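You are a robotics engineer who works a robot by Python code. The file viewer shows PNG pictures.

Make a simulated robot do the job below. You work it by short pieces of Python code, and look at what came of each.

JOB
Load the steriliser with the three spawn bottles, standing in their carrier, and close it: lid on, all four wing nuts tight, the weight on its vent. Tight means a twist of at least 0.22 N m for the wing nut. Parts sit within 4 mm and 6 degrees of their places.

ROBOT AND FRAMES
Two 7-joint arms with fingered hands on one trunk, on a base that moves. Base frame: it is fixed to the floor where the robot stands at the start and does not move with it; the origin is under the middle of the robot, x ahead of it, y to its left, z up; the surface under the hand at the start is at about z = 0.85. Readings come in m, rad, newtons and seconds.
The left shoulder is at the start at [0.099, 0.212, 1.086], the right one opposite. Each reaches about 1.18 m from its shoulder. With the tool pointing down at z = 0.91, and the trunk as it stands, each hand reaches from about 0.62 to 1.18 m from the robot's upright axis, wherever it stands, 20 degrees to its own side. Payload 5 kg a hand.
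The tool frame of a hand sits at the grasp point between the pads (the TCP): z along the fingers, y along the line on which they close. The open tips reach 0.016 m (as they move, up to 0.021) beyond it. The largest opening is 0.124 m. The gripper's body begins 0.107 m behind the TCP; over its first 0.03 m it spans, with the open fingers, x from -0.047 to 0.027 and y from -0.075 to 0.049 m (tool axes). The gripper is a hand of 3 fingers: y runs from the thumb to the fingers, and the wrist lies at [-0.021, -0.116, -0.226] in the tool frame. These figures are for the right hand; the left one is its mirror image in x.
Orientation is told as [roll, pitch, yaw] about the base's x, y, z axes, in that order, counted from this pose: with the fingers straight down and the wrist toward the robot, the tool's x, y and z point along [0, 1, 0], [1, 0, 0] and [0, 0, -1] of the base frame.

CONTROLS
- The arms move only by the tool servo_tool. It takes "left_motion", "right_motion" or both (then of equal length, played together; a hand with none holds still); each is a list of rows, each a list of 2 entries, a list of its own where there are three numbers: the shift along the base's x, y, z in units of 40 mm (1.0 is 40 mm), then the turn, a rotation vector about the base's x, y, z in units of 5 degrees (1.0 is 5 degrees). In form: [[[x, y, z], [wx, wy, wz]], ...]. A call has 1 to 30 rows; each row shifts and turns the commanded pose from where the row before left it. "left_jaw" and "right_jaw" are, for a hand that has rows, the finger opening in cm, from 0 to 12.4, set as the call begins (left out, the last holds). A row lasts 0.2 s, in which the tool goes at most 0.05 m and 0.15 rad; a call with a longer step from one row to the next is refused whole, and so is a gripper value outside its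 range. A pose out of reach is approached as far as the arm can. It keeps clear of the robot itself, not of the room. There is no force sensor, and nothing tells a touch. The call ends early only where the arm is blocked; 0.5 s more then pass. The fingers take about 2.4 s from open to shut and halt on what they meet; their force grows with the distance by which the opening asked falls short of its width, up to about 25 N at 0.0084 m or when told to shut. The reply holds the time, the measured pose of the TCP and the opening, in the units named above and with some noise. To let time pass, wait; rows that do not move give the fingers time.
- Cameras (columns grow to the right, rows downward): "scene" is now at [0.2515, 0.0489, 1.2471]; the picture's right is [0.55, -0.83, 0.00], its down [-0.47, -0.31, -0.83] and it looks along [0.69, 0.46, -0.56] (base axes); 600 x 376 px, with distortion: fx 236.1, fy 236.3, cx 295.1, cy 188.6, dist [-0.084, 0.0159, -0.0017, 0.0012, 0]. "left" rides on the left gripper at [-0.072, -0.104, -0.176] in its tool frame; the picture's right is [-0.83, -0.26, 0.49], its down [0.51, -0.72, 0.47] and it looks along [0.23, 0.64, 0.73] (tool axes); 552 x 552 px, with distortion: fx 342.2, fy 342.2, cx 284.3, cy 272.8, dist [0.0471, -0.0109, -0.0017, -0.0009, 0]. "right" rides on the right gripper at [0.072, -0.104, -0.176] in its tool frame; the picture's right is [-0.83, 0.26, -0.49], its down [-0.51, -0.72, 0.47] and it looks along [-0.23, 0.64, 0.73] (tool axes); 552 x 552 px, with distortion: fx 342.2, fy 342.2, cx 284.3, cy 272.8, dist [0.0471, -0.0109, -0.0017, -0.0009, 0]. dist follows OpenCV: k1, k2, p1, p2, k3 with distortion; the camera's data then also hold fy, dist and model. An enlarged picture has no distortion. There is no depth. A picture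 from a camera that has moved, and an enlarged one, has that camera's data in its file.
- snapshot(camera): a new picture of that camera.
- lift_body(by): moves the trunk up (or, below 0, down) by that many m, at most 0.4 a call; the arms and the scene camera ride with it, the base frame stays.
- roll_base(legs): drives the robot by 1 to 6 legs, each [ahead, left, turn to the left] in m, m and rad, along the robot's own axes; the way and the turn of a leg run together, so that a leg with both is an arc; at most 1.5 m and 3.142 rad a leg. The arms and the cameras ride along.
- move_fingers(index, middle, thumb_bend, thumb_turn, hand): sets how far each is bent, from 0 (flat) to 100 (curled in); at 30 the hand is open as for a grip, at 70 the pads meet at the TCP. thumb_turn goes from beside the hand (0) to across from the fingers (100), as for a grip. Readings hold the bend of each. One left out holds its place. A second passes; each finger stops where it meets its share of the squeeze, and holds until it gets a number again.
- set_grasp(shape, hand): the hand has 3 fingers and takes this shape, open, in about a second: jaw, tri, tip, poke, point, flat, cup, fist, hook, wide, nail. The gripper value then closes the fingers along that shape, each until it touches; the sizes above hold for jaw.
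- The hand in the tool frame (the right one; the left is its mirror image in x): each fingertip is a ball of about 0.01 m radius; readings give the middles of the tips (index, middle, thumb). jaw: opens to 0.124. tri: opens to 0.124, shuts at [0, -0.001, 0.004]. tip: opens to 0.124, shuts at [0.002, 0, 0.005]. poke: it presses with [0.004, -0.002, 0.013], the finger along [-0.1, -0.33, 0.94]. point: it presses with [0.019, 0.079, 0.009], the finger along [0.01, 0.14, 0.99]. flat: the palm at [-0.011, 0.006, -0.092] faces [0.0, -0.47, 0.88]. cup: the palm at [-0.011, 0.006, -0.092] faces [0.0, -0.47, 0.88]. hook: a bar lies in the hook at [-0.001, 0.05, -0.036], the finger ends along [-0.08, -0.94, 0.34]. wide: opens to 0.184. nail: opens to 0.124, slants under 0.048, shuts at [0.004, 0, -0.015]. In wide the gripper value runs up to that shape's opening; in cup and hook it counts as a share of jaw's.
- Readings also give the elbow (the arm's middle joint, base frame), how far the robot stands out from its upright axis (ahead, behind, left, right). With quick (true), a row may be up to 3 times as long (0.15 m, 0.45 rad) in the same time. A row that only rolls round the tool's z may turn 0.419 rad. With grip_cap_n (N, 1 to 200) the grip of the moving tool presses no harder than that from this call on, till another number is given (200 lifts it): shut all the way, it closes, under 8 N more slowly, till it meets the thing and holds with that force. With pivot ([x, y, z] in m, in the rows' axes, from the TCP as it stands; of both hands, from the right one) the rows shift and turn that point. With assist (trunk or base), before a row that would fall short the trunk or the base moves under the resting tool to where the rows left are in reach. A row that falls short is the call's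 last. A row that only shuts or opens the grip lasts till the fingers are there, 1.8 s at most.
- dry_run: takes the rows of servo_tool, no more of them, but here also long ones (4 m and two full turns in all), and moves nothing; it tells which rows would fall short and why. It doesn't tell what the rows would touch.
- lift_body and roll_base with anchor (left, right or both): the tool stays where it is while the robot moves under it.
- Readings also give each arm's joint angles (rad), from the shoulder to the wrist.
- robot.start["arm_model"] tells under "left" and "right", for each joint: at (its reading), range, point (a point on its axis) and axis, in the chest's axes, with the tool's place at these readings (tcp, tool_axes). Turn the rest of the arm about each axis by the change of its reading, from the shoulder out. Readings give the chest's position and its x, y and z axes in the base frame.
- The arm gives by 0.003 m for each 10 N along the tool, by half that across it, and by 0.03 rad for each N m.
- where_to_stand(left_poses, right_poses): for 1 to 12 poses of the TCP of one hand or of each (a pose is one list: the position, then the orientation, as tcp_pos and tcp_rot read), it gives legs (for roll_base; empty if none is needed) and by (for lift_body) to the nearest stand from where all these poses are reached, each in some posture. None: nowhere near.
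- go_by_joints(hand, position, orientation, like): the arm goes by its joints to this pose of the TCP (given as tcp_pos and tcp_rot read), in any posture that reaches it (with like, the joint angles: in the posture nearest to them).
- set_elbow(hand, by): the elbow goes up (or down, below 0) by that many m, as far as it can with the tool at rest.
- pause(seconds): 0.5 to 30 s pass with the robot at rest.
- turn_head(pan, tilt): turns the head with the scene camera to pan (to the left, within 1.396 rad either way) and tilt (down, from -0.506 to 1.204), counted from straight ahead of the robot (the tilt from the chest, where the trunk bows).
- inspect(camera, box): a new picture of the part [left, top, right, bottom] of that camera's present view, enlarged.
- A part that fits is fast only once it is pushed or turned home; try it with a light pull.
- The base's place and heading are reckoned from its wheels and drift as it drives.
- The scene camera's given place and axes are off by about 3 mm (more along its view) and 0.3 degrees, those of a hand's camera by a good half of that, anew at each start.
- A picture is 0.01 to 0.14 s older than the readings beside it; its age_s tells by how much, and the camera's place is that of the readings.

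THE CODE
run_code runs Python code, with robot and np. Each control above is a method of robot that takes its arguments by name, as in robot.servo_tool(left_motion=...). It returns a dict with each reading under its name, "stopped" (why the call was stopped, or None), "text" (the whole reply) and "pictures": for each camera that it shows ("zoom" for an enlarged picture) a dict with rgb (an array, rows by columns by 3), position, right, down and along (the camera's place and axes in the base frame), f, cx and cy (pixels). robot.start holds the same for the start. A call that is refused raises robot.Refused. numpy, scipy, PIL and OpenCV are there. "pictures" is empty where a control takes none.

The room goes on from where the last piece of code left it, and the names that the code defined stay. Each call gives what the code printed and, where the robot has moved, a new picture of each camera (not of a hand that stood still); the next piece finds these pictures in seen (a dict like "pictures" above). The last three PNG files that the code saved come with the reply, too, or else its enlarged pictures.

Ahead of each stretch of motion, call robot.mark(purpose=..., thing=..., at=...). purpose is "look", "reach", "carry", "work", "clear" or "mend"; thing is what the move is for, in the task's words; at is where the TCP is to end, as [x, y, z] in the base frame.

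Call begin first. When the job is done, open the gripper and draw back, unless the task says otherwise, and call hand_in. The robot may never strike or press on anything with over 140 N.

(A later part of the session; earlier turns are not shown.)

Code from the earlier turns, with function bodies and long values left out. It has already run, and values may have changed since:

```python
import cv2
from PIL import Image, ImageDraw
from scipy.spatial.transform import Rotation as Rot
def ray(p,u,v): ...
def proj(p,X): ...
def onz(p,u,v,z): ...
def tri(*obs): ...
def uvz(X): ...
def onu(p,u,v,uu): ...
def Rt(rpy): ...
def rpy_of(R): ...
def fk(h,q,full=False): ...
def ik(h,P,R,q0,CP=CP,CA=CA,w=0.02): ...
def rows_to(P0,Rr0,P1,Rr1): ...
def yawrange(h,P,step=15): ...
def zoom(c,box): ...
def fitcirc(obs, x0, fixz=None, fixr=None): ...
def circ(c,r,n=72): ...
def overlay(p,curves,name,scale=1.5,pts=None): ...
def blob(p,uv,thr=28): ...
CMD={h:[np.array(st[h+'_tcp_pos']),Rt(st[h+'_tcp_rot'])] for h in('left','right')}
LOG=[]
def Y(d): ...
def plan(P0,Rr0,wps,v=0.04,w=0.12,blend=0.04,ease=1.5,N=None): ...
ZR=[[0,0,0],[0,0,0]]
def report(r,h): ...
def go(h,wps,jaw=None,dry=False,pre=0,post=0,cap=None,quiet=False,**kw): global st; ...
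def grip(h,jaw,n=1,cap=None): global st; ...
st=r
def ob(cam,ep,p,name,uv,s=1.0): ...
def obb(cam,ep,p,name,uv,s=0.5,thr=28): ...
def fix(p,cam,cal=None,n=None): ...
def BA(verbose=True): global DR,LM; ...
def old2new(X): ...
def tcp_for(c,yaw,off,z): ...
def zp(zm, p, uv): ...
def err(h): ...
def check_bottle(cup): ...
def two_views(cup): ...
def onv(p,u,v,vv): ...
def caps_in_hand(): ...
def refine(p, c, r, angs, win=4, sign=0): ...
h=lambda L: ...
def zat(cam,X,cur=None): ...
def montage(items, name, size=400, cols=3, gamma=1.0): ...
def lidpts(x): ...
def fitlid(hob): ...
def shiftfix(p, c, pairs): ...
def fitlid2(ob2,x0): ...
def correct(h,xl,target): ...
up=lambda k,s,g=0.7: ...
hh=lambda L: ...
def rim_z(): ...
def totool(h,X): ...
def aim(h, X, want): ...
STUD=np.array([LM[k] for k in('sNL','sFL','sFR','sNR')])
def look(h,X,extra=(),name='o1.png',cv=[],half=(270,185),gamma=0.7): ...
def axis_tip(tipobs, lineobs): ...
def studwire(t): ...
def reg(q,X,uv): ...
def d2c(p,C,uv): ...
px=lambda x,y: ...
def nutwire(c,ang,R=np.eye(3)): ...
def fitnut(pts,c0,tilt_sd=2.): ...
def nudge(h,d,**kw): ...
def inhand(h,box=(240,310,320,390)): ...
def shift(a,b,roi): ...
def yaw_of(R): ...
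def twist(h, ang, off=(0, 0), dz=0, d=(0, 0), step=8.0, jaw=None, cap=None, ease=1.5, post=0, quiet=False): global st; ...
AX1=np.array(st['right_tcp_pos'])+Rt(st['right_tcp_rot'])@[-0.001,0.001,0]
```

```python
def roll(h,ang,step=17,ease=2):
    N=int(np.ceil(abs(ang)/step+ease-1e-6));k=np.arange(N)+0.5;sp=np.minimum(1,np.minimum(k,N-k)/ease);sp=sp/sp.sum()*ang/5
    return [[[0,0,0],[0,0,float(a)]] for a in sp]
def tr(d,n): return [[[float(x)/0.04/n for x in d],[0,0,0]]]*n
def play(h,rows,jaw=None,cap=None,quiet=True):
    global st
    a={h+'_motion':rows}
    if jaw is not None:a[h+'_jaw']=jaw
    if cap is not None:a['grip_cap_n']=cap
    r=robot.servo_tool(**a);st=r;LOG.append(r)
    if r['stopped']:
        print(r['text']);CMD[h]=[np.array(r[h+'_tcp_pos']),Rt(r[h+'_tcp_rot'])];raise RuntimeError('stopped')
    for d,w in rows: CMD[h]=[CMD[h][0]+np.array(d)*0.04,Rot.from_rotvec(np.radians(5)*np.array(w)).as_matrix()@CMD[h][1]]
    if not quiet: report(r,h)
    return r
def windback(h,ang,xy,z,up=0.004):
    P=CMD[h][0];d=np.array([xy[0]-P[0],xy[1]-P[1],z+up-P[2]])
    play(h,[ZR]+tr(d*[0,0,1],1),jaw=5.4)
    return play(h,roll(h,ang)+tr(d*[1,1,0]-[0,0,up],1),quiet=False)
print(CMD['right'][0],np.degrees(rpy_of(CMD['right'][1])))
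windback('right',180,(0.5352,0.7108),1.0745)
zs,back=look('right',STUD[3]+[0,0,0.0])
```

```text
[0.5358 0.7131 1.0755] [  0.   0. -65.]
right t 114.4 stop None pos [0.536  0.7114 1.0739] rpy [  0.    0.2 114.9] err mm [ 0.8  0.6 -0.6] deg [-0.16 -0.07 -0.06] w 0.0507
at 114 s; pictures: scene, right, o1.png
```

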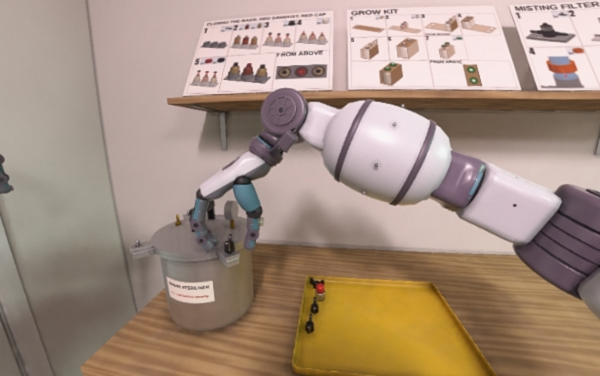

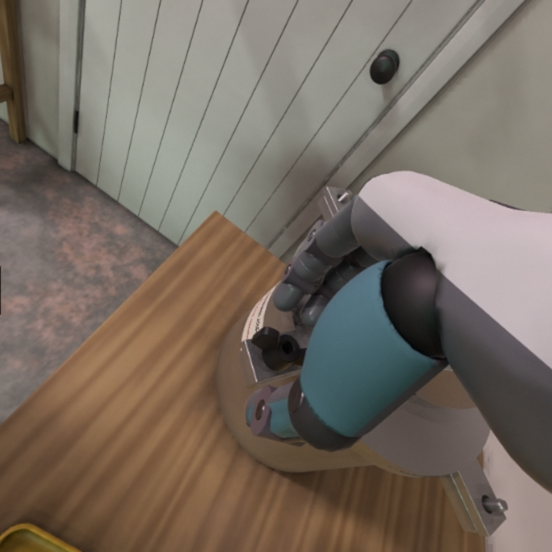

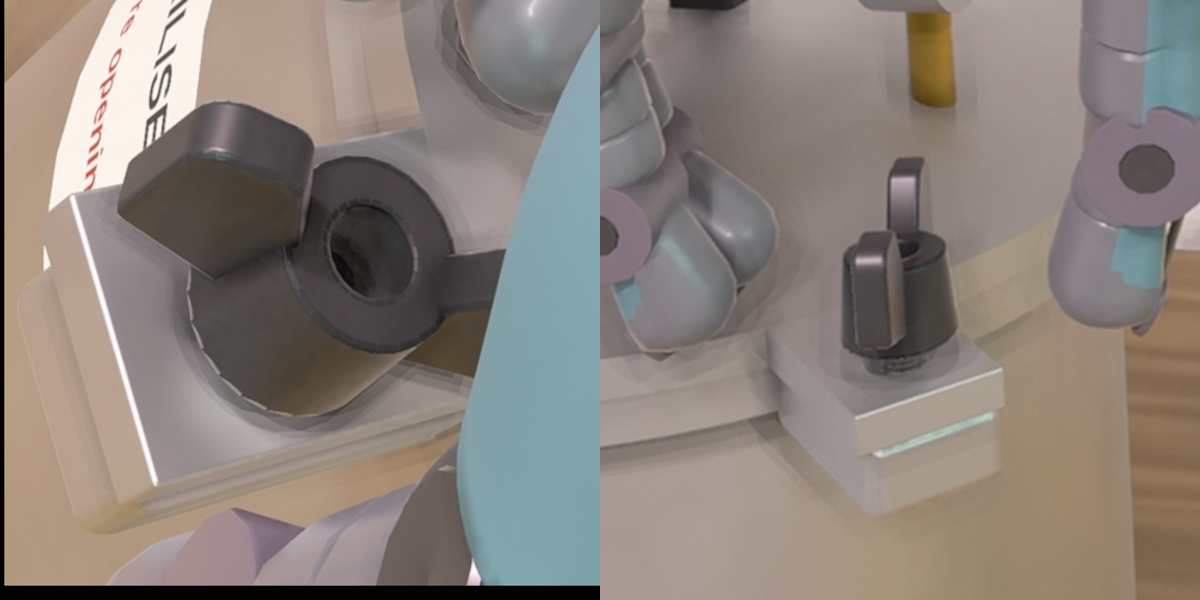

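```python
X=onz(*back(372,252),1.0723);print('nut in tool',totool('right',X),X)
STRIP=[]
def side(i,cam='scene',half=70):
    z=fix(zat(cam,STUD[i]-[0,0,0.002]),cam);STRIP.append((z,STUD[i]-[0,0,0.002],half,[]));return z
side(3)
twist('right',0.01,step=1,ease=0.1,jaw=0,cap=12,quiet=True) if 0 else grip('right',0,cap=12)
twist('right',-180,off=(-0.001,0.001),dz=-0.0007)
H1=inhand('right')
windback('right',180,(0.5355,0.711),1.074)
side(3)
b2=montage(STRIP[-2:],'o1.png',600,2,0.7)
```

```text
nut in tool [-0.0042  0.0027  0.0016] [0.5387 0.7156 1.0723]
right t 116.6 stop None pos [0.5354 0.7123 1.0745] rpy [  0.1   0.2 114.9] err mm [0.2 1.5 0. ] deg [-0.2   0.03 -0.06] w 0.0111
   tips [[0.008, 0.0135, 0.0053], [-0.0155, 0.0134, 0.0048], [-0.0003, -0.0175, 0.0029]] bend [68.0, 68.0, 65.0, 100.0]
right t 121.9 stop None pos [0.5398 0.7151 1.0753] rpy [  0.   -0.3 -65.3] err mm [3.6 1.6 1.5] deg [-0.31 -0.14 -0.26] w 0.0092
   tips [[0.0097, 0.0124, 0.0042], [-0.0155, 0.0134, 0.0048], [0.0003, -0.0164, 0.0029]]
right t 127.4 stop None pos [0.5368 0.7134 1.0741] rpy [ -0.2  -0.1 114.9] err mm [1.3 2.4 0.1] deg [ 0.12 -0.13 -0.06] w 0.0537
at 127 s; pictures: scene, o1.png
```

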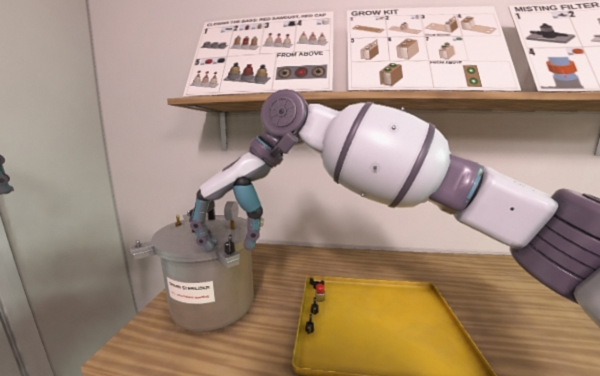

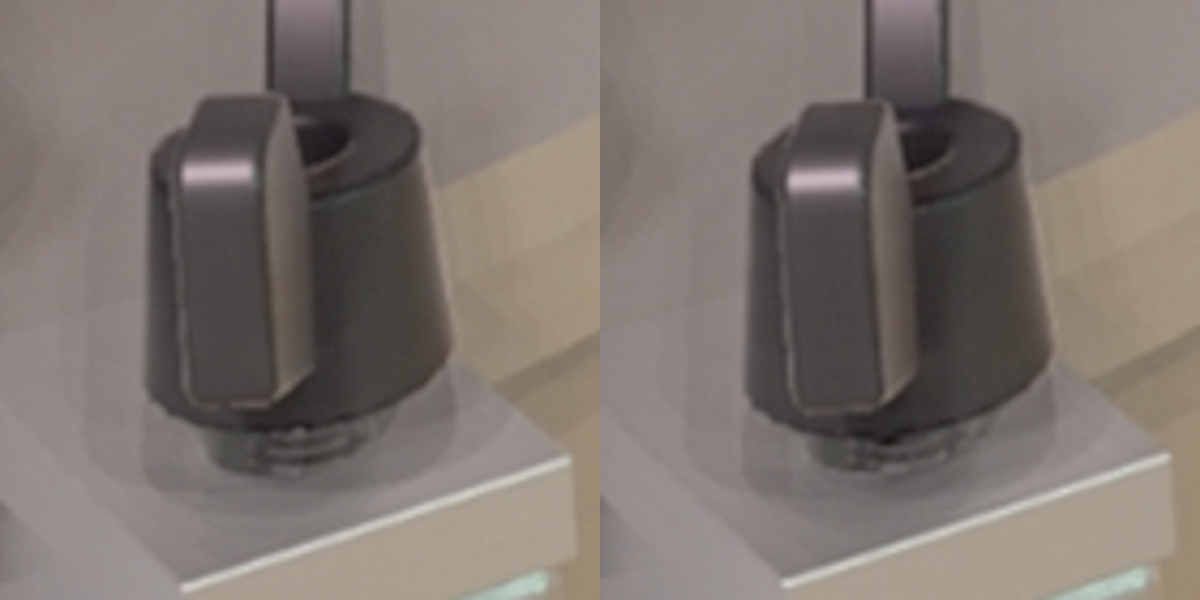

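```python
def gray(z): return cv2.cvtColor(z['rgb'],cv2.COLOR_RGB2GRAY)
HS=[H1]
def stroke(h,off,cap=12,ang=-180):
    grip(h,0,cap=cap)
    r=twist(h,ang,off=off,dz=0.0007*ang/180,step=8.4)
    HS.append(inhand(h));return r
for k in range(3):
    r=stroke('right',(-0.001,0.001))
    lag=r['right_fingertips'][1][1]
    print('shift',shift(HS[0],HS[-1],(70,110,250,280)))
    if r['right_gripper_width']>0.0135 or lag>0.017: print('stall?');break
    windback('right',180,(0.5355,0.711),1.0733-0.0007*k)
    side(3)
b2=montage(STRIP[-4:],'o1.png',300,4,0.7)
Image.fromarray(np.hstack([x['rgb'] for x in HS[-4:]])).resize((1400,350)).point(lambda x:255*(x/255)**0.6).save('o2.png')
```

```text
right t 129.8 stop None pos [0.5363 0.7139 1.0744] rpy [ -0.2  -0.1 114.9] err mm [0.8 2.9 0.4] deg [ 0.12 -0.13 -0.06] w 0.009
   tips [[0.0088, 0.0135, 0.0053], [-0.016, 0.0121, 0.0053], [-0.0002, -0.0178, 0.0037]] bend [68.0, 68.0, 66.0, 100.0]
right t 134.8 stop None pos [0.5384 0.7154 1.0756] rpy [  0.   -0.2 -65.3] err mm [1.9 1.7 2.3] deg [-0.21 -0.1  -0.26] w 0.0077
   tips [[0.009, 0.0123, 0.0048], [-0.0165, 0.0123, 0.0045], [0.0003, -0.0154, 0.004]]
shift (-3, -1, 0.98)
right t 140.2 stop None pos [0.5385 0.7134 1.0762] rpy [ -0.2  -0.1 114.9] err mm [3.  2.4 2.9] deg [ 0.2  -0.16 -0.06] w 0.053
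right t 142.6 stop None pos [0.5363 0.7128 1.0778] rpy [ -0.1  -0.1 114.9] err mm [0.8 1.8 4.5] deg [ 0.1  -0.08 -0.12] w 0.0109
   tips [[0.0086, 0.0137, 0.0046], [-0.0162, 0.0131, 0.0046], [-0.0001, -0.0184, 0.0021]] bend [67.0, 67.0, 65.0, 100.0]
right t 147.6 stop None pos [0.5387 0.7153 1.0761] rpy [  0.1  -0.2 -65.3] err mm [2.2 1.6 3.5] deg [-0.11 -0.18 -0.26] w 0.0093
   tips [[0.0086, 0.0127, 0.0038], [-0.0146, 0.0127, 0.0043], [0.0, -0.0158, 0.0031]]
shift (-17, 2, 0.86)
right t 153.1 stop None pos [0.5372 0.7129 1.0745] rpy [ -0.2  -0.1 114.6] err mm [1.7 1.9 1.9] deg [ 0.2  -0.16 -0.35] w 0.0533
right t 155.8 stop None pos [0.536  0.7125 1.0753] rpy [ -0.1  -0.1 114.6] err mm [0.5 1.5 2.7] deg [ 0.15 -0.06 -0.35] w 0.0085
   tips [[0.0087, 0.0113, 0.0052], [-0.0168, 0.013, 0.0042], [0.0003, -0.0165, 0.0046]] bend [68.0, 68.0, 67.0, 100.0]
right t 161.0 stop None pos [0.5391 0.7159 1.0758] rpy [ -0.2  -0.2 -65.4] err mm [2.6 2.2 3.9] deg [-0.23  0.08 -0.43] w 0.0082
   tips [[0.0086, 0.0116, 0.0042], [-0.0149, 0.0145, 0.0041], [0.0004, -0.0143, 0.0044]]
shift (-1, -2, 0.79)
right t 166.7 stop None pos [0.5374 0.7128 1.0747] rpy [ -0.1  -0.2 114.6] err mm [1.9 1.8 2.8] deg [ 0.26 -0.01 -0.35] w 0.0504
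at 167 s; pictures: scene, right, o1.png, o2.png
```

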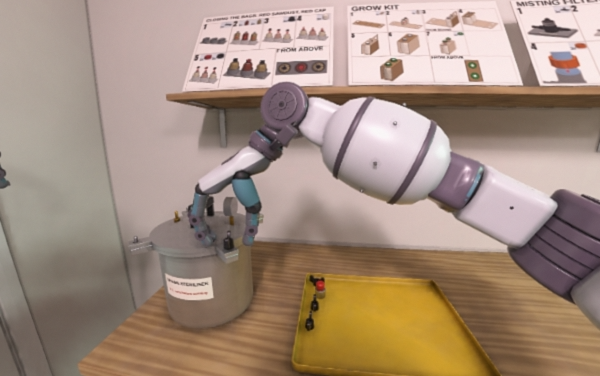

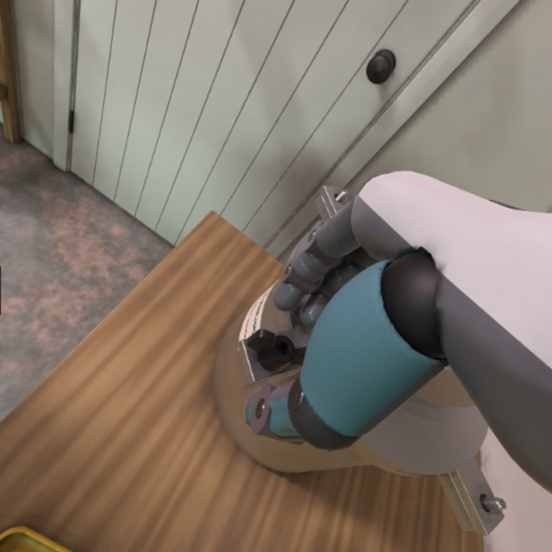

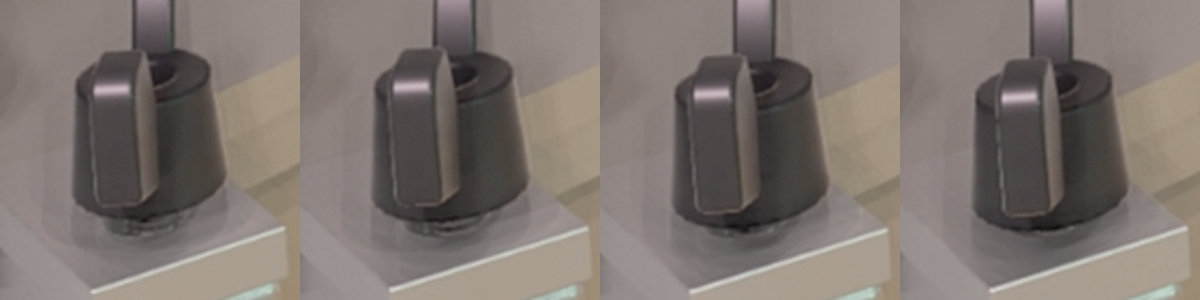

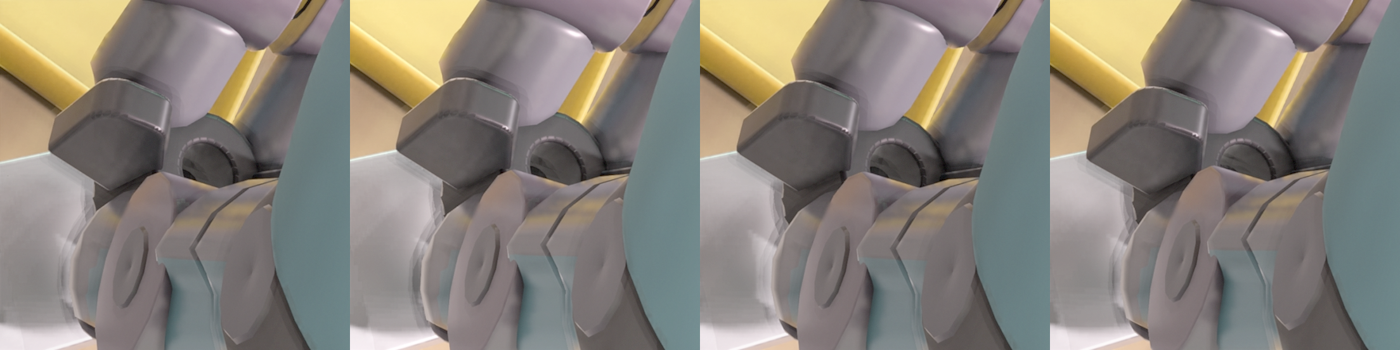

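```python
for r in LOG[-22:]: print(r['clock'],r['right_tcp_pos'],np.degrees(r['right_tcp_rot'][2]).round(0),r['chest position'],r['chest axes'][0][2],r['right_elbow'],r['right_gripper_width'])
zs,back=look('right',STUD[3]+[-0.005,0.02,-0.004],half=(270,185))
zl=zoom('left',[470,40,552,160])
```

```text
101.7 [0.5377, 0.7122, 1.0818] 115.0 [0.0424, 0.3608, 1.0946] -0.5929 [0.5878, 0.1941, 1.1765] 0.0075
102.6 [0.536, 0.7112, 1.0779] 115.0 [0.0426, 0.3605, 1.0946] -0.593 [0.5863, 0.1935, 1.1674] 0.0076
105.7 [0.5352, 0.7136, 1.0779] 25.0 [0.0422, 0.3605, 1.0944] -0.5929 [0.5454, 0.2144, 1.2919] 0.006
108.8 [0.5387, 0.7145, 1.0771] -65.0 [0.0427, 0.3604, 1.0944] -0.5931 [0.4608, 0.3695, 1.3444] 0.006
111.2 [0.5371, 0.7148, 1.0787] -65.0 [0.0416, 0.3617, 1.0941] -0.5923 [0.4574, 0.3721, 1.3451] 0.0509
114.4 [0.536, 0.7114, 1.0739] 115.0 [0.0447, 0.3613, 1.0862] -0.5981 [0.5905, 0.201, 1.1446] 0.0507
116.6 [0.5354, 0.7123, 1.0745] 115.0 [0.0444, 0.3617, 1.0862] -0.598 [0.594, 0.1994, 1.1476] 0.0111
121.9 [0.5398, 0.7151, 1.0753] -65.0 [0.0438, 0.3619, 1.0888] -0.5976 [0.457, 0.371, 1.3435] 0.0092
124.2 [0.5377, 0.7161, 1.0794] -65.0 [0.0434, 0.3618, 1.0865] -0.5975 [0.4547, 0.3696, 1.3496] 0.0533
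127.4 [0.5368, 0.7134, 1.0741] 115.0 [0.0438, 0.3618, 1.0879] -0.5973 [0.5924, 0.2042, 1.1434] 0.0537
129.8 [0.5363, 0.7139, 1.0744] 115.0 [0.0436, 0.3621, 1.0879] -0.5972 [0.5924, 0.2042, 1.1434] 0.009
134.8 [0.5384, 0.7154, 1.0756] -65.0 [0.0442, 0.3618, 1.0862] -0.5994 [0.4577, 0.3713, 1.3439] 0.0077
137.0 [0.5364, 0.7148, 1.0786] -65.0 [0.0429, 0.3625, 1.0876] -0.5972 [0.4568, 0.3712, 1.3466] 0.0528
140.2 [0.5385, 0.7134, 1.0762] 115.0 [0.0472, 0.362, 1.0738] -0.6078 [0.5931, 0.2021, 1.146] 0.053
142.6 [0.5363, 0.7128, 1.0778] 115.0 [0.0469, 0.362, 1.0738] -0.6075 [0.5931, 0.2021, 1.146] 0.0109
147.6 [0.5387, 0.7153, 1.0761] -65.0 [0.0476, 0.362, 1.0739] -0.608 [0.4539, 0.3699, 1.3425] 0.0093
149.9 [0.5359, 0.7149, 1.0802] -65.0 [0.0471, 0.3624, 1.0736] -0.6072 [0.4468, 0.3716, 1.3454] 0.0533
153.1 [0.5372, 0.7129, 1.0745] 115.0 [0.0467, 0.3622, 1.0746] -0.6064 [0.5936, 0.2068, 1.1329] 0.0533
155.8 [0.536, 0.7125, 1.0753] 115.0 [0.0464, 0.3621, 1.0746] -0.6061 [0.5936, 0.2068, 1.1329] 0.0085
161.0 [0.5391, 0.7159, 1.0758] -65.0 [0.0471, 0.3626, 1.0734] -0.6076 [0.4516, 0.3726, 1.346] 0.0082
163.4 [0.537, 0.7157, 1.0802] -65.0 [0.0467, 0.3625, 1.0734] -0.6073 [0.4526, 0.3721, 1.3429] 0.0503
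166.7 [0.5374, 0.7128, 1.0747] 115.0 [0.046, 0.3627, 1.0774] -0.6047 [0.5936, 0.2064, 1.1289] 0.0504
at 167 s; pictures: o1.png
```

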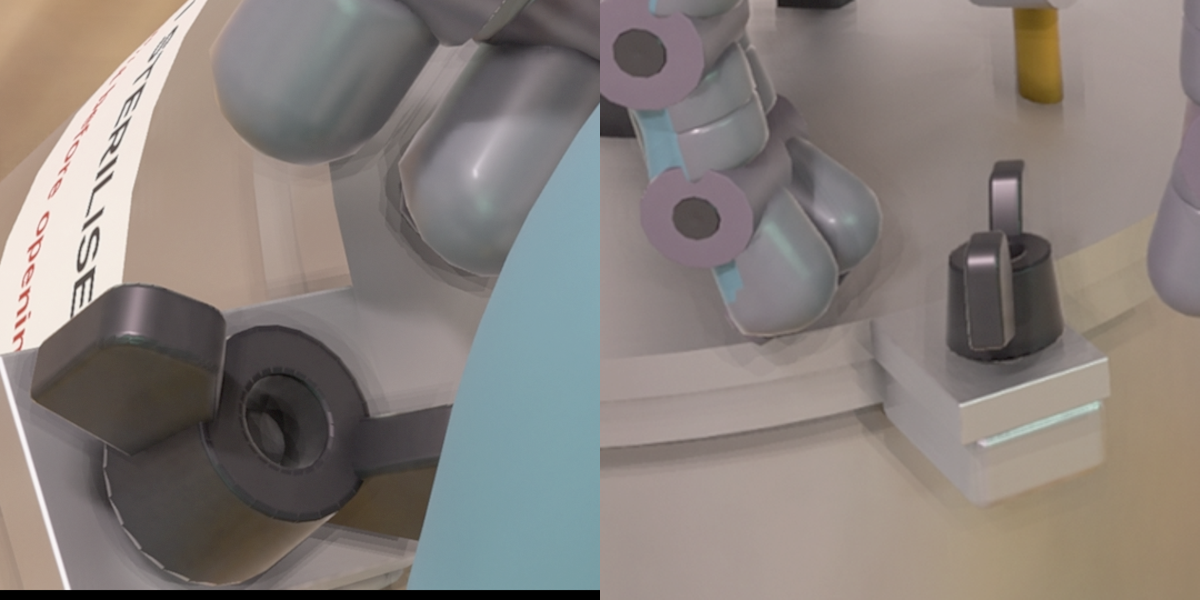

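```python
def sync(h): CMD[h][0]=np.array(st[h+'_tcp_pos'])
def windback(h,ang,xy,z,up=0.004,step=17):
    P=CMD[h][0].copy();play(h,[ZR]+tr([0,0,up],1),jaw=5.4)
    e=(err(h)+np.array(LOG[-2][h+'_tcp_pos'])-P)/2;d=np.array([xy[0],xy[1],z])-(CMD[h][0]+e)
    return play(h,roll(h,ang,step)+tr(d,1),quiet=False)
def stroke(h,off,cap=12,ang=-180,dz0=0,show=True):
    play(h,tr([0,0,dz0],1)+[ZR]*4 if dz0 else [ZR],jaw=0,cap=cap)
    r=twist(h,ang,off=off,dz=0.0007*ang/180,step=8.4)
    HS.append(inhand(h));return r
for k in range(2):
    r=stroke('right',(-0.001,0.001),dz0=-0.0015 if k==0 else 0)
    lag=r['right_fingertips'][1][1]
    if r['right_gripper_width']>0.0135 or lag>0.017: print('stall?');break
    windback('right',180,(0.5355,0.7122),1.0728-0.0007*k)
    side(3)
b2=montage(STRIP[-3:],'o1.png',400,3,0.7)
Image.fromarray(np.hstack([x['rgb'] for x in HS[-3:]])).resize((1200,400)).point(lambda x:255*(x/255)**0.6).save('o2.png')
```

```text
right t 173.5 stop None pos [0.5375 0.7154 1.0736] rpy [  0.2  -0.3 -65.7] err mm [1.  1.7 3.9] deg [-0.19 -0.28 -0.66] w 0.0084
   tips [[0.0094, 0.0134, 0.0054], [-0.0151, 0.0139, 0.0052], [0.0012, -0.0158, 0.003]]
right t 179.0 stop None pos [0.5349 0.7134 1.0733] rpy [ -0.3  -0.1 114.6] err mm [0.2 2.9 4.6] deg [ 0.22 -0.21 -0.41] w 0.0533
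right t 186.3 stop None pos [0.5403 0.7147 1.0748] rpy [  0.2  -0.1 -65.1] err mm [4.6 1.6 6.8] deg [-0.01 -0.26 -0.15] w 0.0071
   tips [[0.0081, 0.0107, 0.0067], [-0.015, 0.013, 0.0049], [0.0008, -0.0157, 0.0036]]
right t 191.6 stop None pos [0.5341 0.7121 1.072 ] rpy [ -0.4   0.  114.4] err mm [1.3 2.1 6. ] deg [ 0.17 -0.36 -0.58] w 0.0533
at 192 s; pictures: scene, right, o1.png, o2.png
```

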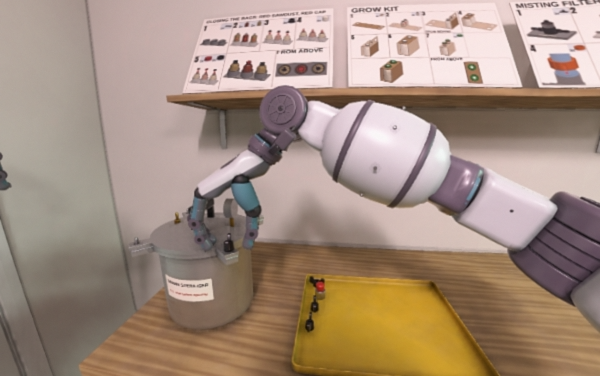

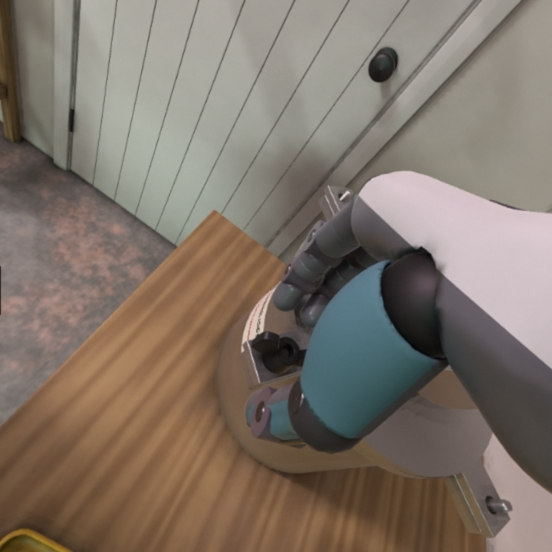

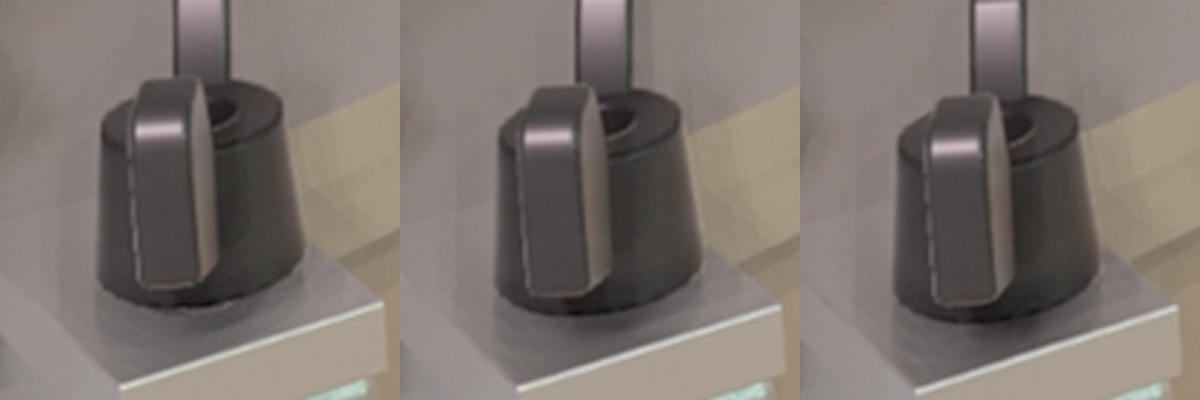

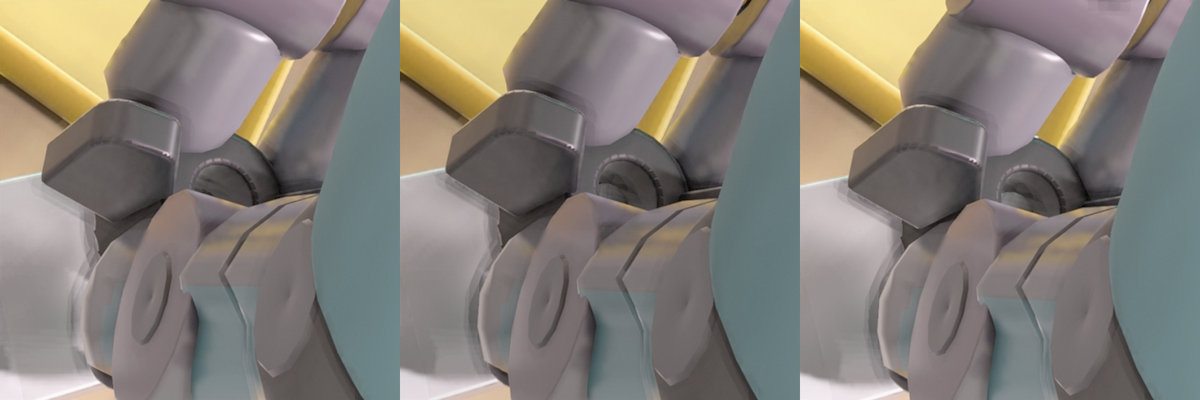

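```python
def yawerr(h): return np.degrees(Rot.from_matrix(Rt(st[h+'_tcp_rot'])@CMD[h][1].T).as_rotvec())[2]
def careful(h,off,parts,cap=200,close=True):
    if close: play(h,[ZR],jaw=0,cap=cap)
    t0=np.array(st[h+'_fingertips']);e0=yawerr(h);HS.append(inhand(h));print('start',t0[:,:2].ravel()*1000,round(e0,2),st[h+'_gripper_width']);done=0
    for a in parts:
        r=twist(h,a,off=off,dz=0.0006*a/180,step=8.4,ease=1,quiet=True);done+=a
        t=np.array(r[h+'_fingertips']);HS.append(inhand(h))
        print(done,t[:,:2].ravel()*1000,'yaw err',round(yawerr(h),2),'w',r[h+'_gripper_width'],'pos',r[h+'_tcp_pos'])
        if np.max((t[:2,1]-t[2,1])-(t0[:2,1]-t0[2,1]))>0.0035 or abs(t[2,0]-t0[2,0])>0.003: return done,True
    return done,False
def showHS(n,name='o2.png'):
    L=[x['rgb'] for x in HS[-n:]]
    if n>4:
        L+= [np.zeros_like(L[0])]*((-n)%4);im=np.vstack([np.hstack(L[i:i+4]) for i in range(0,len(L),4)]);Image.fromarray(im).resize((1400,350*(len(L)//4))).point(lambda x:255*(x/255)**0.6).save(name)
    else: Image.fromarray(np.hstack(L)).resize((350*n,350)).point(lambda x:255*(x/255)**0.6).save(name)
n0=len(HS);done,stall=careful('right',(-0.001,0.001),[-60,-60,-60]);print(done,stall)
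showHS(len(HS)-n0)
side(3);b2=montage(STRIP[-1:],'o1.png',400,1,0.7)
```

```text
start [  8.   11.  -15.3  13.3   0.  -16.4] -0.7 0.0092
-60 [  8.    9.5 -16.1  12.7  -1.7 -14. ] yaw err -0.23 w 0.007 pos [0.5322, 0.7155, 1.072]
-120 [  8.    9.5 -14.   13.8   0.6 -13.3] yaw err -0.44 w 0.0071 pos [0.536, 0.7179, 1.0711]
-180 [ 10.2   8.1 -16.2  12.2   2.6 -12.4] yaw err -0.55 w 0.0068 pos [0.5393, 0.7164, 1.0717]
-180 False
at 201 s; pictures: scene, right, o2.png, o1.png
```

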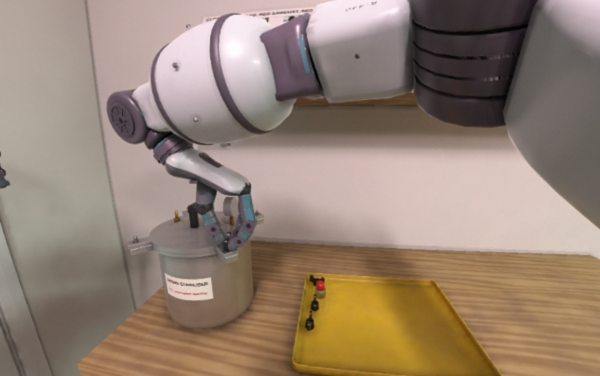

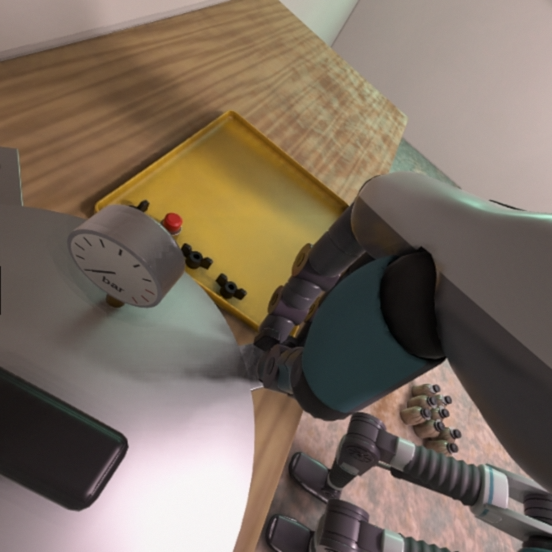

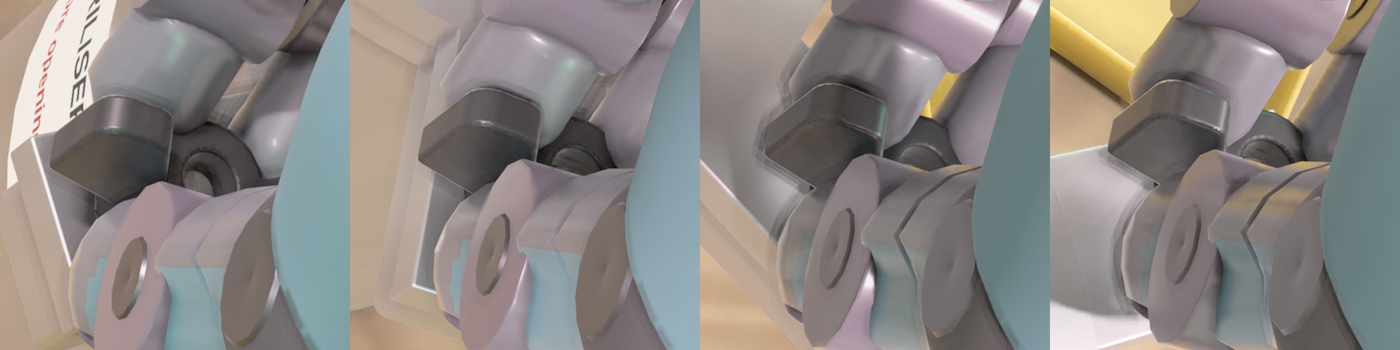

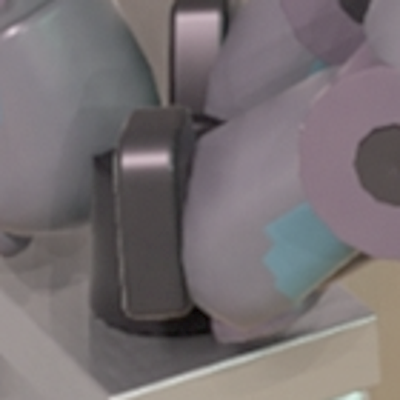

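```python
windback('right',180,(0.5358,0.7125),1.0708,up=0.005)
side(3);b2=montage(STRIP[-1:],'o1.png',400,1,0.7)
n0=len(HS);done,stall=careful('right',(-0.001,0.0005),[-45,-45,-45,-45]);print(done,stall)
showHS(len(HS)-n0)
```

```text
right t 206.3 stop None pos [0.5329 0.7113 1.0708] rpy [ -0.1  -0.3 114.3] err mm [0.4 1.5 5.4] deg [ 0.36  0.04 -0.7 ] w 0.0543
start [  9.   11.4 -16.1  12.   -0.4 -16.7] -0.7 0.0093
-45 [ 10.3   6.4 -16.1  12.    0.2 -15. ] yaw err -0.39 w 0.0051 pos [0.5319, 0.714, 1.0697]
-90 [  9.1   7.2 -14.1  14.5  -0.4 -15.2] yaw err -0.36 w 0.0067 pos [0.5343, 0.7154, 1.0716]
-135 [  7.7   7.4 -14.5  13.    0.3 -14.2] yaw err -0.28 w 0.0064 pos [0.5368, 0.7175, 1.0707]
-180 [  9.2   6.4 -15.6  13.6  -1.1 -14.1] yaw err -0.2 w 0.0069 pos [0.538, 0.7145, 1.0708]
-180 False
at 216 s; pictures: scene, o1.png, o2.png
```

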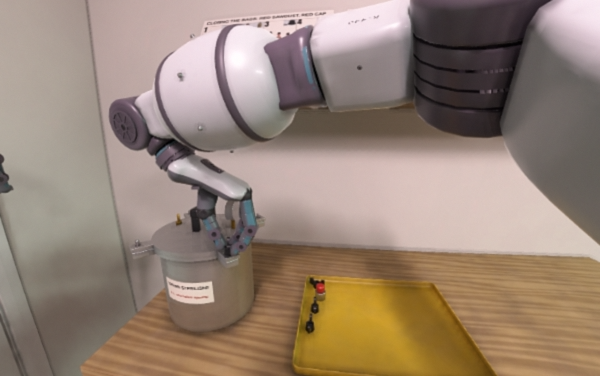

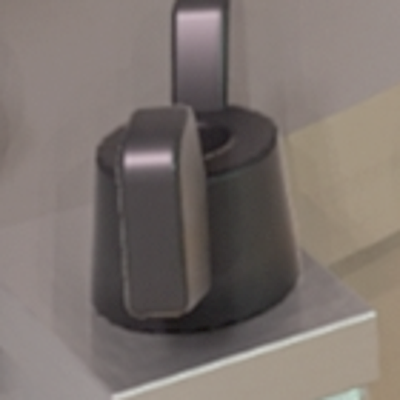

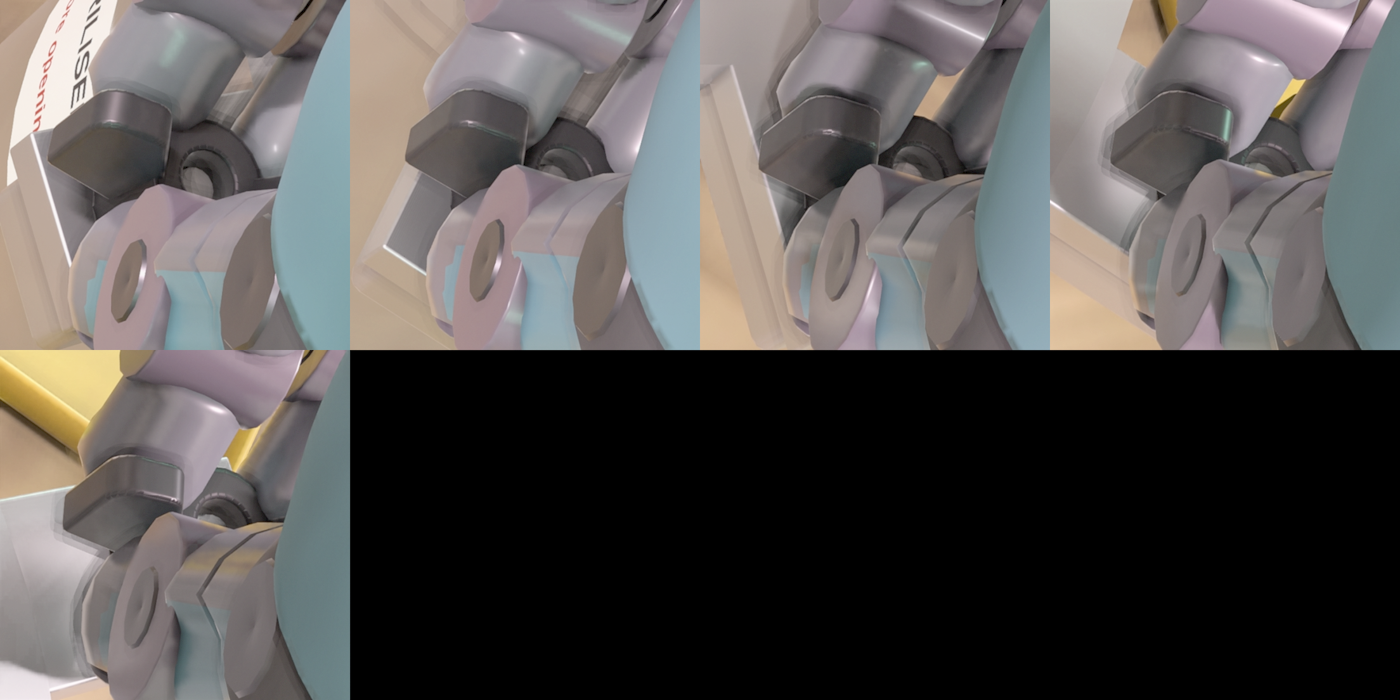

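```python
side(3,half=100)
print(robot.dry_run(right_motion=[[[0,0,0],[0,0,-1]]]*8)['text'])
n0=len(HS);done,stall=careful('right',(-0.001,0.0005),[-15],close=False)
side(3,half=100)
b2=montage([(STRIP[-3][0],STRIP[-3][1],100,[])]+STRIP[-2:],'o1.png',450,3,0.7)
showHS(len(HS)-n0)
```

```text
right hand would fall short: row 8 (row 8: joint 1, 6, 7 at its end (1 is at the shoulder); short by 0.002 m and 0.07 rad; another posture of the arm reaches the last pose; with assist the robot looks for a place from which the rows are in reach)
right fingertips at the last pose, as now bent (base frame): [[0.542, 0.705, 1.068], [0.516, 0.705, 1.066], [0.537, 0.727, 1.068]]
start [  9.2   6.4 -15.6  13.6  -1.1 -14.1] -0.2 0.0069
-15 [  8.7   5.4 -16.   13.8  -0.9 -14.7] yaw err 0.07 w 0.0066 pos [0.5357, 0.7131, 1.0703]
at 218 s; pictures: scene, right, o1.png, o2.png
```

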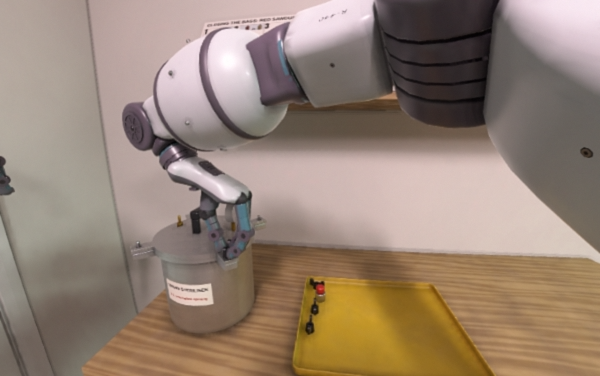

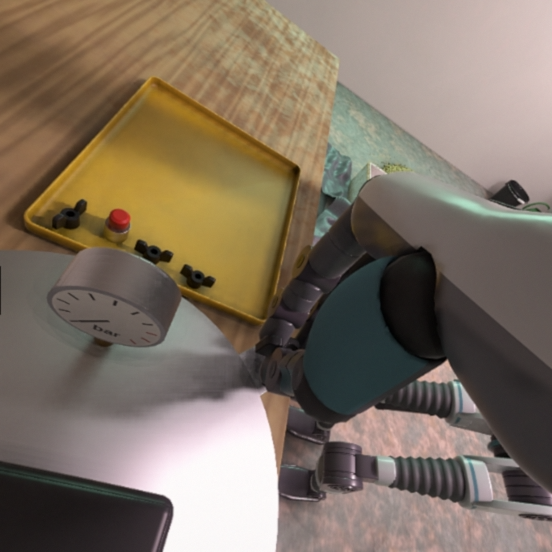

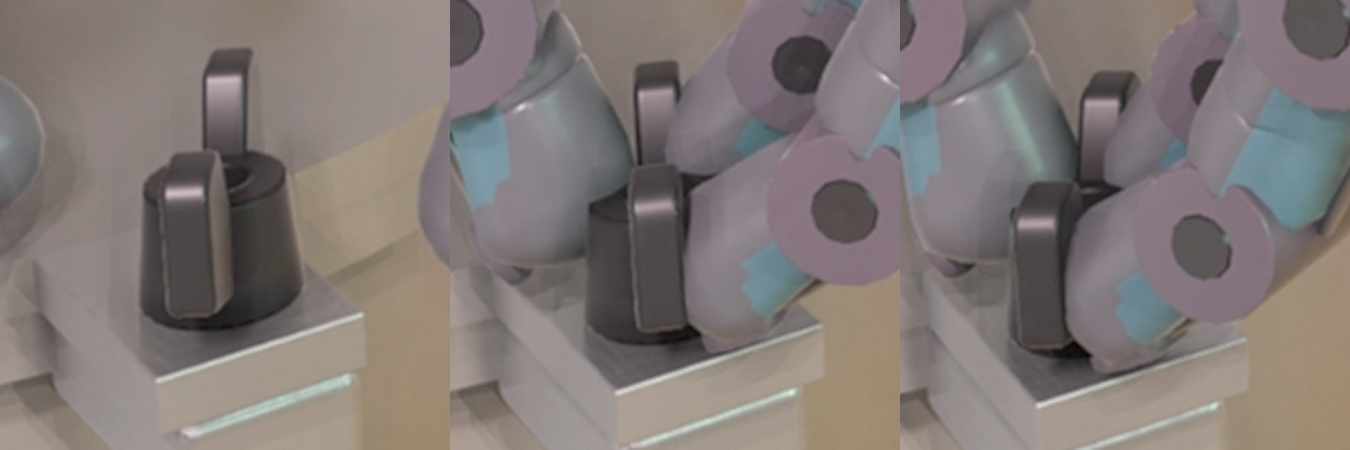

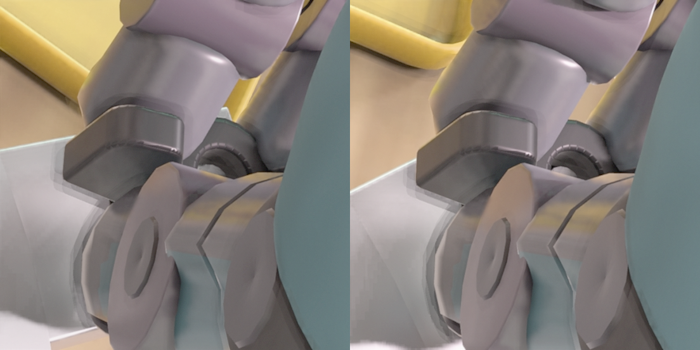

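```python
cur={c:robot.snapshot(camera=c)['pictures'][c] for c in('scene','left')}
ZZ2=[('scene',0),('scene',3),('scene',2),('left',0),('left',1)]
def studlook(ZZ2,name='o1.png',cv=True):
    cur={c:robot.snapshot(camera=c)['pictures'][c] for c in {z[0] for z in ZZ2}}
    raw=[zat(c,STUD[i]-[0,0,0.006],cur[c]) for c,i in ZZ2]
    return raw,montage([(fix(z,c),STUD[i]-[0,0,0.008],{'scene':100,'left':200,'right':200}[c],studwire(STUD[i]) if cv else []) for z,(c,i) in zip(raw,ZZ2)],name)
raw,back=studlook(ZZ2)
```

```text
at 218 s; pictures: o1.png
```

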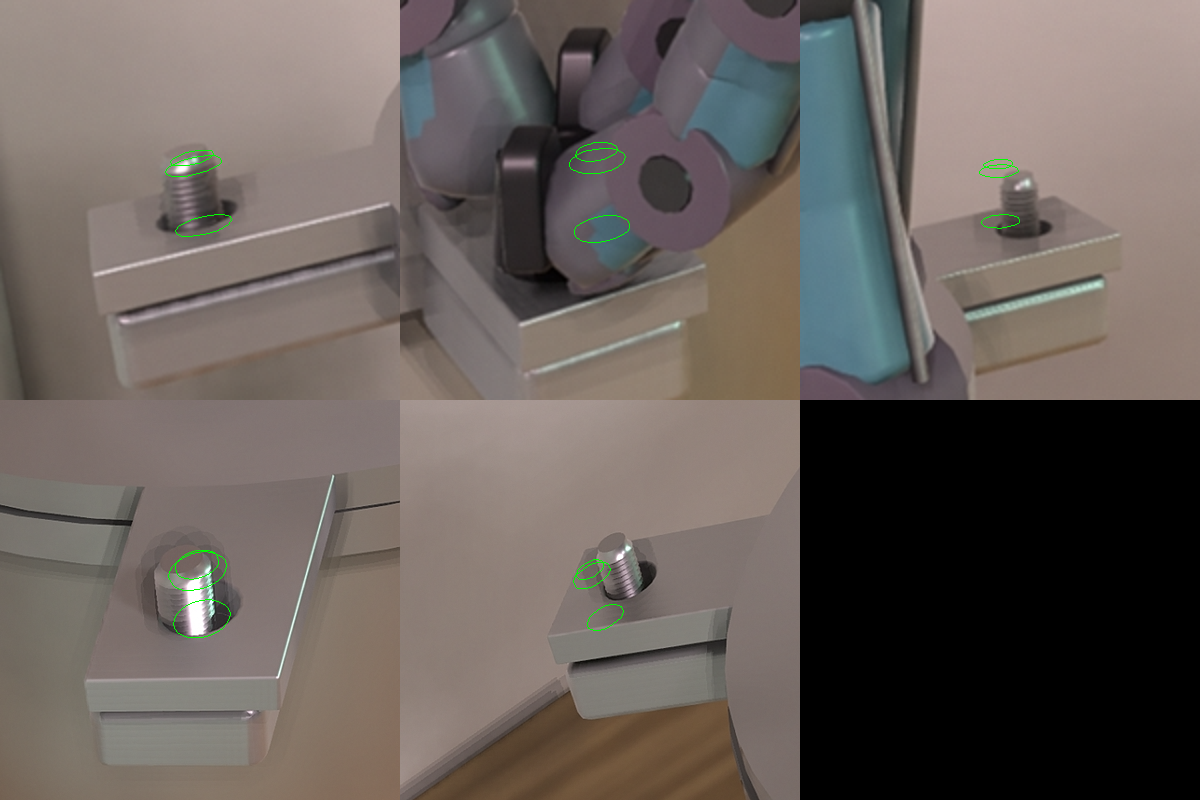

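```python
zw0=zoom('right',[60,60,152,152])
n0=len(HS);done,stall=careful('right',(-0.001,0.0005),[-15],close=False)
side(3,half=100)
b2=montage(STRIP[-3:],'o1.png',450,3,0.7)
showHS(len(HS)-n0)
print(st['right_joint angles'])
```

```text
start [  8.7   5.4 -16.   13.8  -0.9 -14.7] 0.07 0.0066
-15 [  7.6   5.  -16.8  14.9   0.6 -12.5] yaw err -0.11 w 0.0055 pos [0.535, 0.714, 1.0711]
[2.944, -0.26, -2.124, 1.147, 2.47, -1.988, 3.007]
at 219 s; pictures: scene, right, o1.png, o2.png
```

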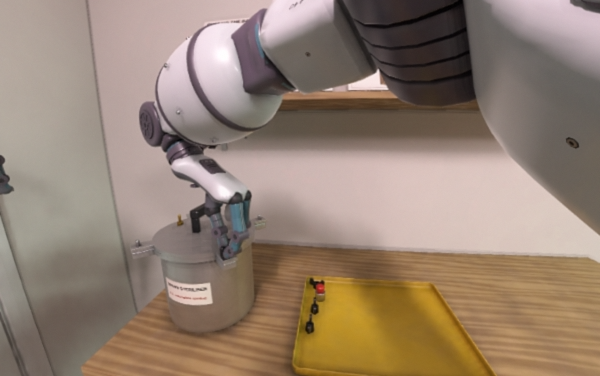

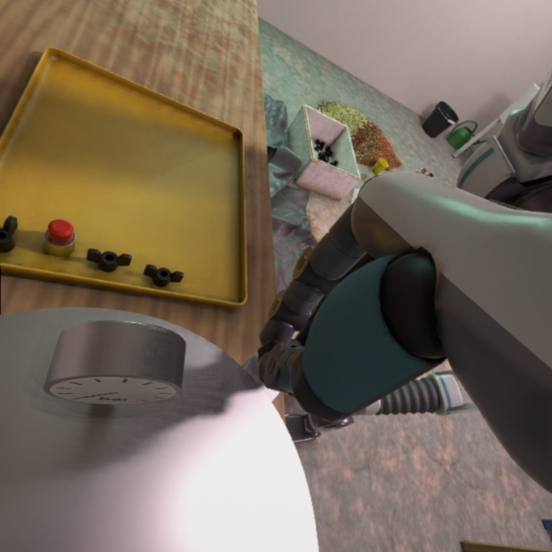

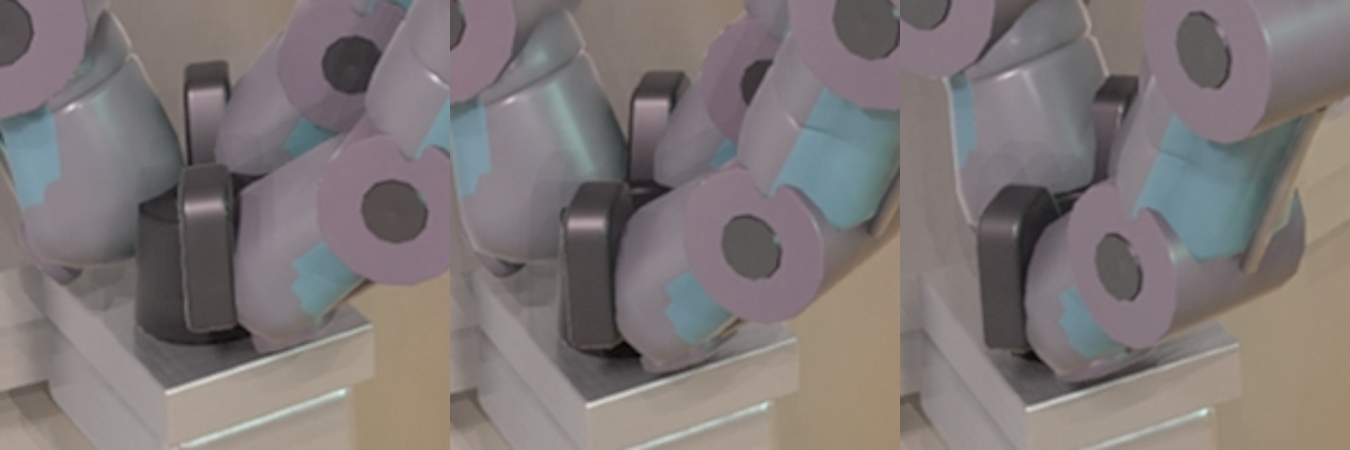

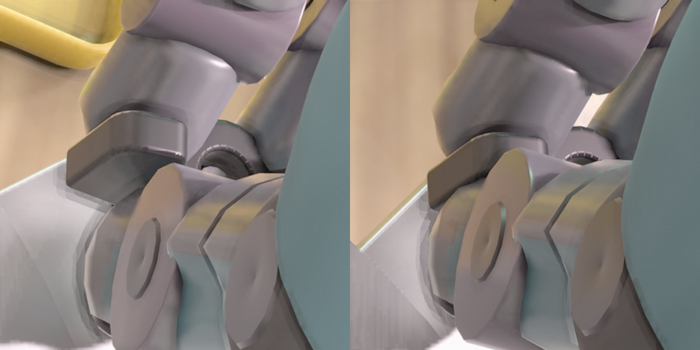

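```python
def relrot(a,b):
    # rotation of the camera between two pictures of the same still scene, from matched corners (base axes, degrees), and image shift
    A=gray(a);Bq=gray(b);m=np.zeros_like(A);m[:,:]=255
    return A,Bq
def flow(a,b,mask):
    A=gray(a);Bq=gray(b);p=cv2.goodFeaturesToTrack(A,200,0.02,8,mask=mask);q,s,e=cv2.calcOpticalFlowPyrLK(A,Bq,p,None,winSize=(21,21),maxLevel=3)
    k=s[:,0]==1;return p[k,0],q[k,0]
pa_=robot.snapshot(camera='right')['pictures']['right'];y0=st['right_tcp_rot'][2];q0=np.array(st['right_joint angles'])
play('right',[ZR],jaw=5.4,quiet=False)
pb_=robot.snapshot(camera='right')['pictures']['right'];print('yaw change',np.degrees(st['right_tcp_rot'][2]-y0),np.array(st['right_joint angles'])-q0)
mask=np.zeros((552,552),'uint8');mask[90:200,285:480]=255;mask[170:200,350:480]=0
p,q=flow(pa_,pb_,mask)
da=np.array([ray(pa_,*u)[1] for u in p]);db=np.array([ray(pa_,*u)[1] for u in q]);print(len(p),np.median(q-p,0))
az=lambda d:np.degrees(np.arctan2(d[:,1],d[:,0]));print('far features: hand yaw change',np.median(az(da)-az(db)))
side(3,half=100)
play('right',tr([0,0,0.005],1));play('right',roll('right',196),quiet=False)
side(3,half=100);b2=montage(STRIP[-3:],'o1.png',450,3,0.7)
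zs,back=look('right',STUD[3],name='o2.png')
```

```text
right t 220.5 stop None pos [0.5349 0.7142 1.0712] rpy [  0.    0.  -95.6] err mm [0.7 3.1 6.5] deg [ 0.    0.   -0.63] w 0.0543
yaw change -0.5156620156177477 [-0.001  0.002  0.    -0.002  0.003  0.     0.009]
63 [-1.8175 -2.7648]
far features: hand yaw change -0.5187799304454188
right t 224.3 stop None pos [0.5354 0.7131 1.0756] rpy [ -0.3   0.1 100.7] err mm [1.2 2.  5.9] deg [ 0.01 -0.35 -0.33] w 0.0549
at 224 s; pictures: scene, right, o1.png, o2.png
```

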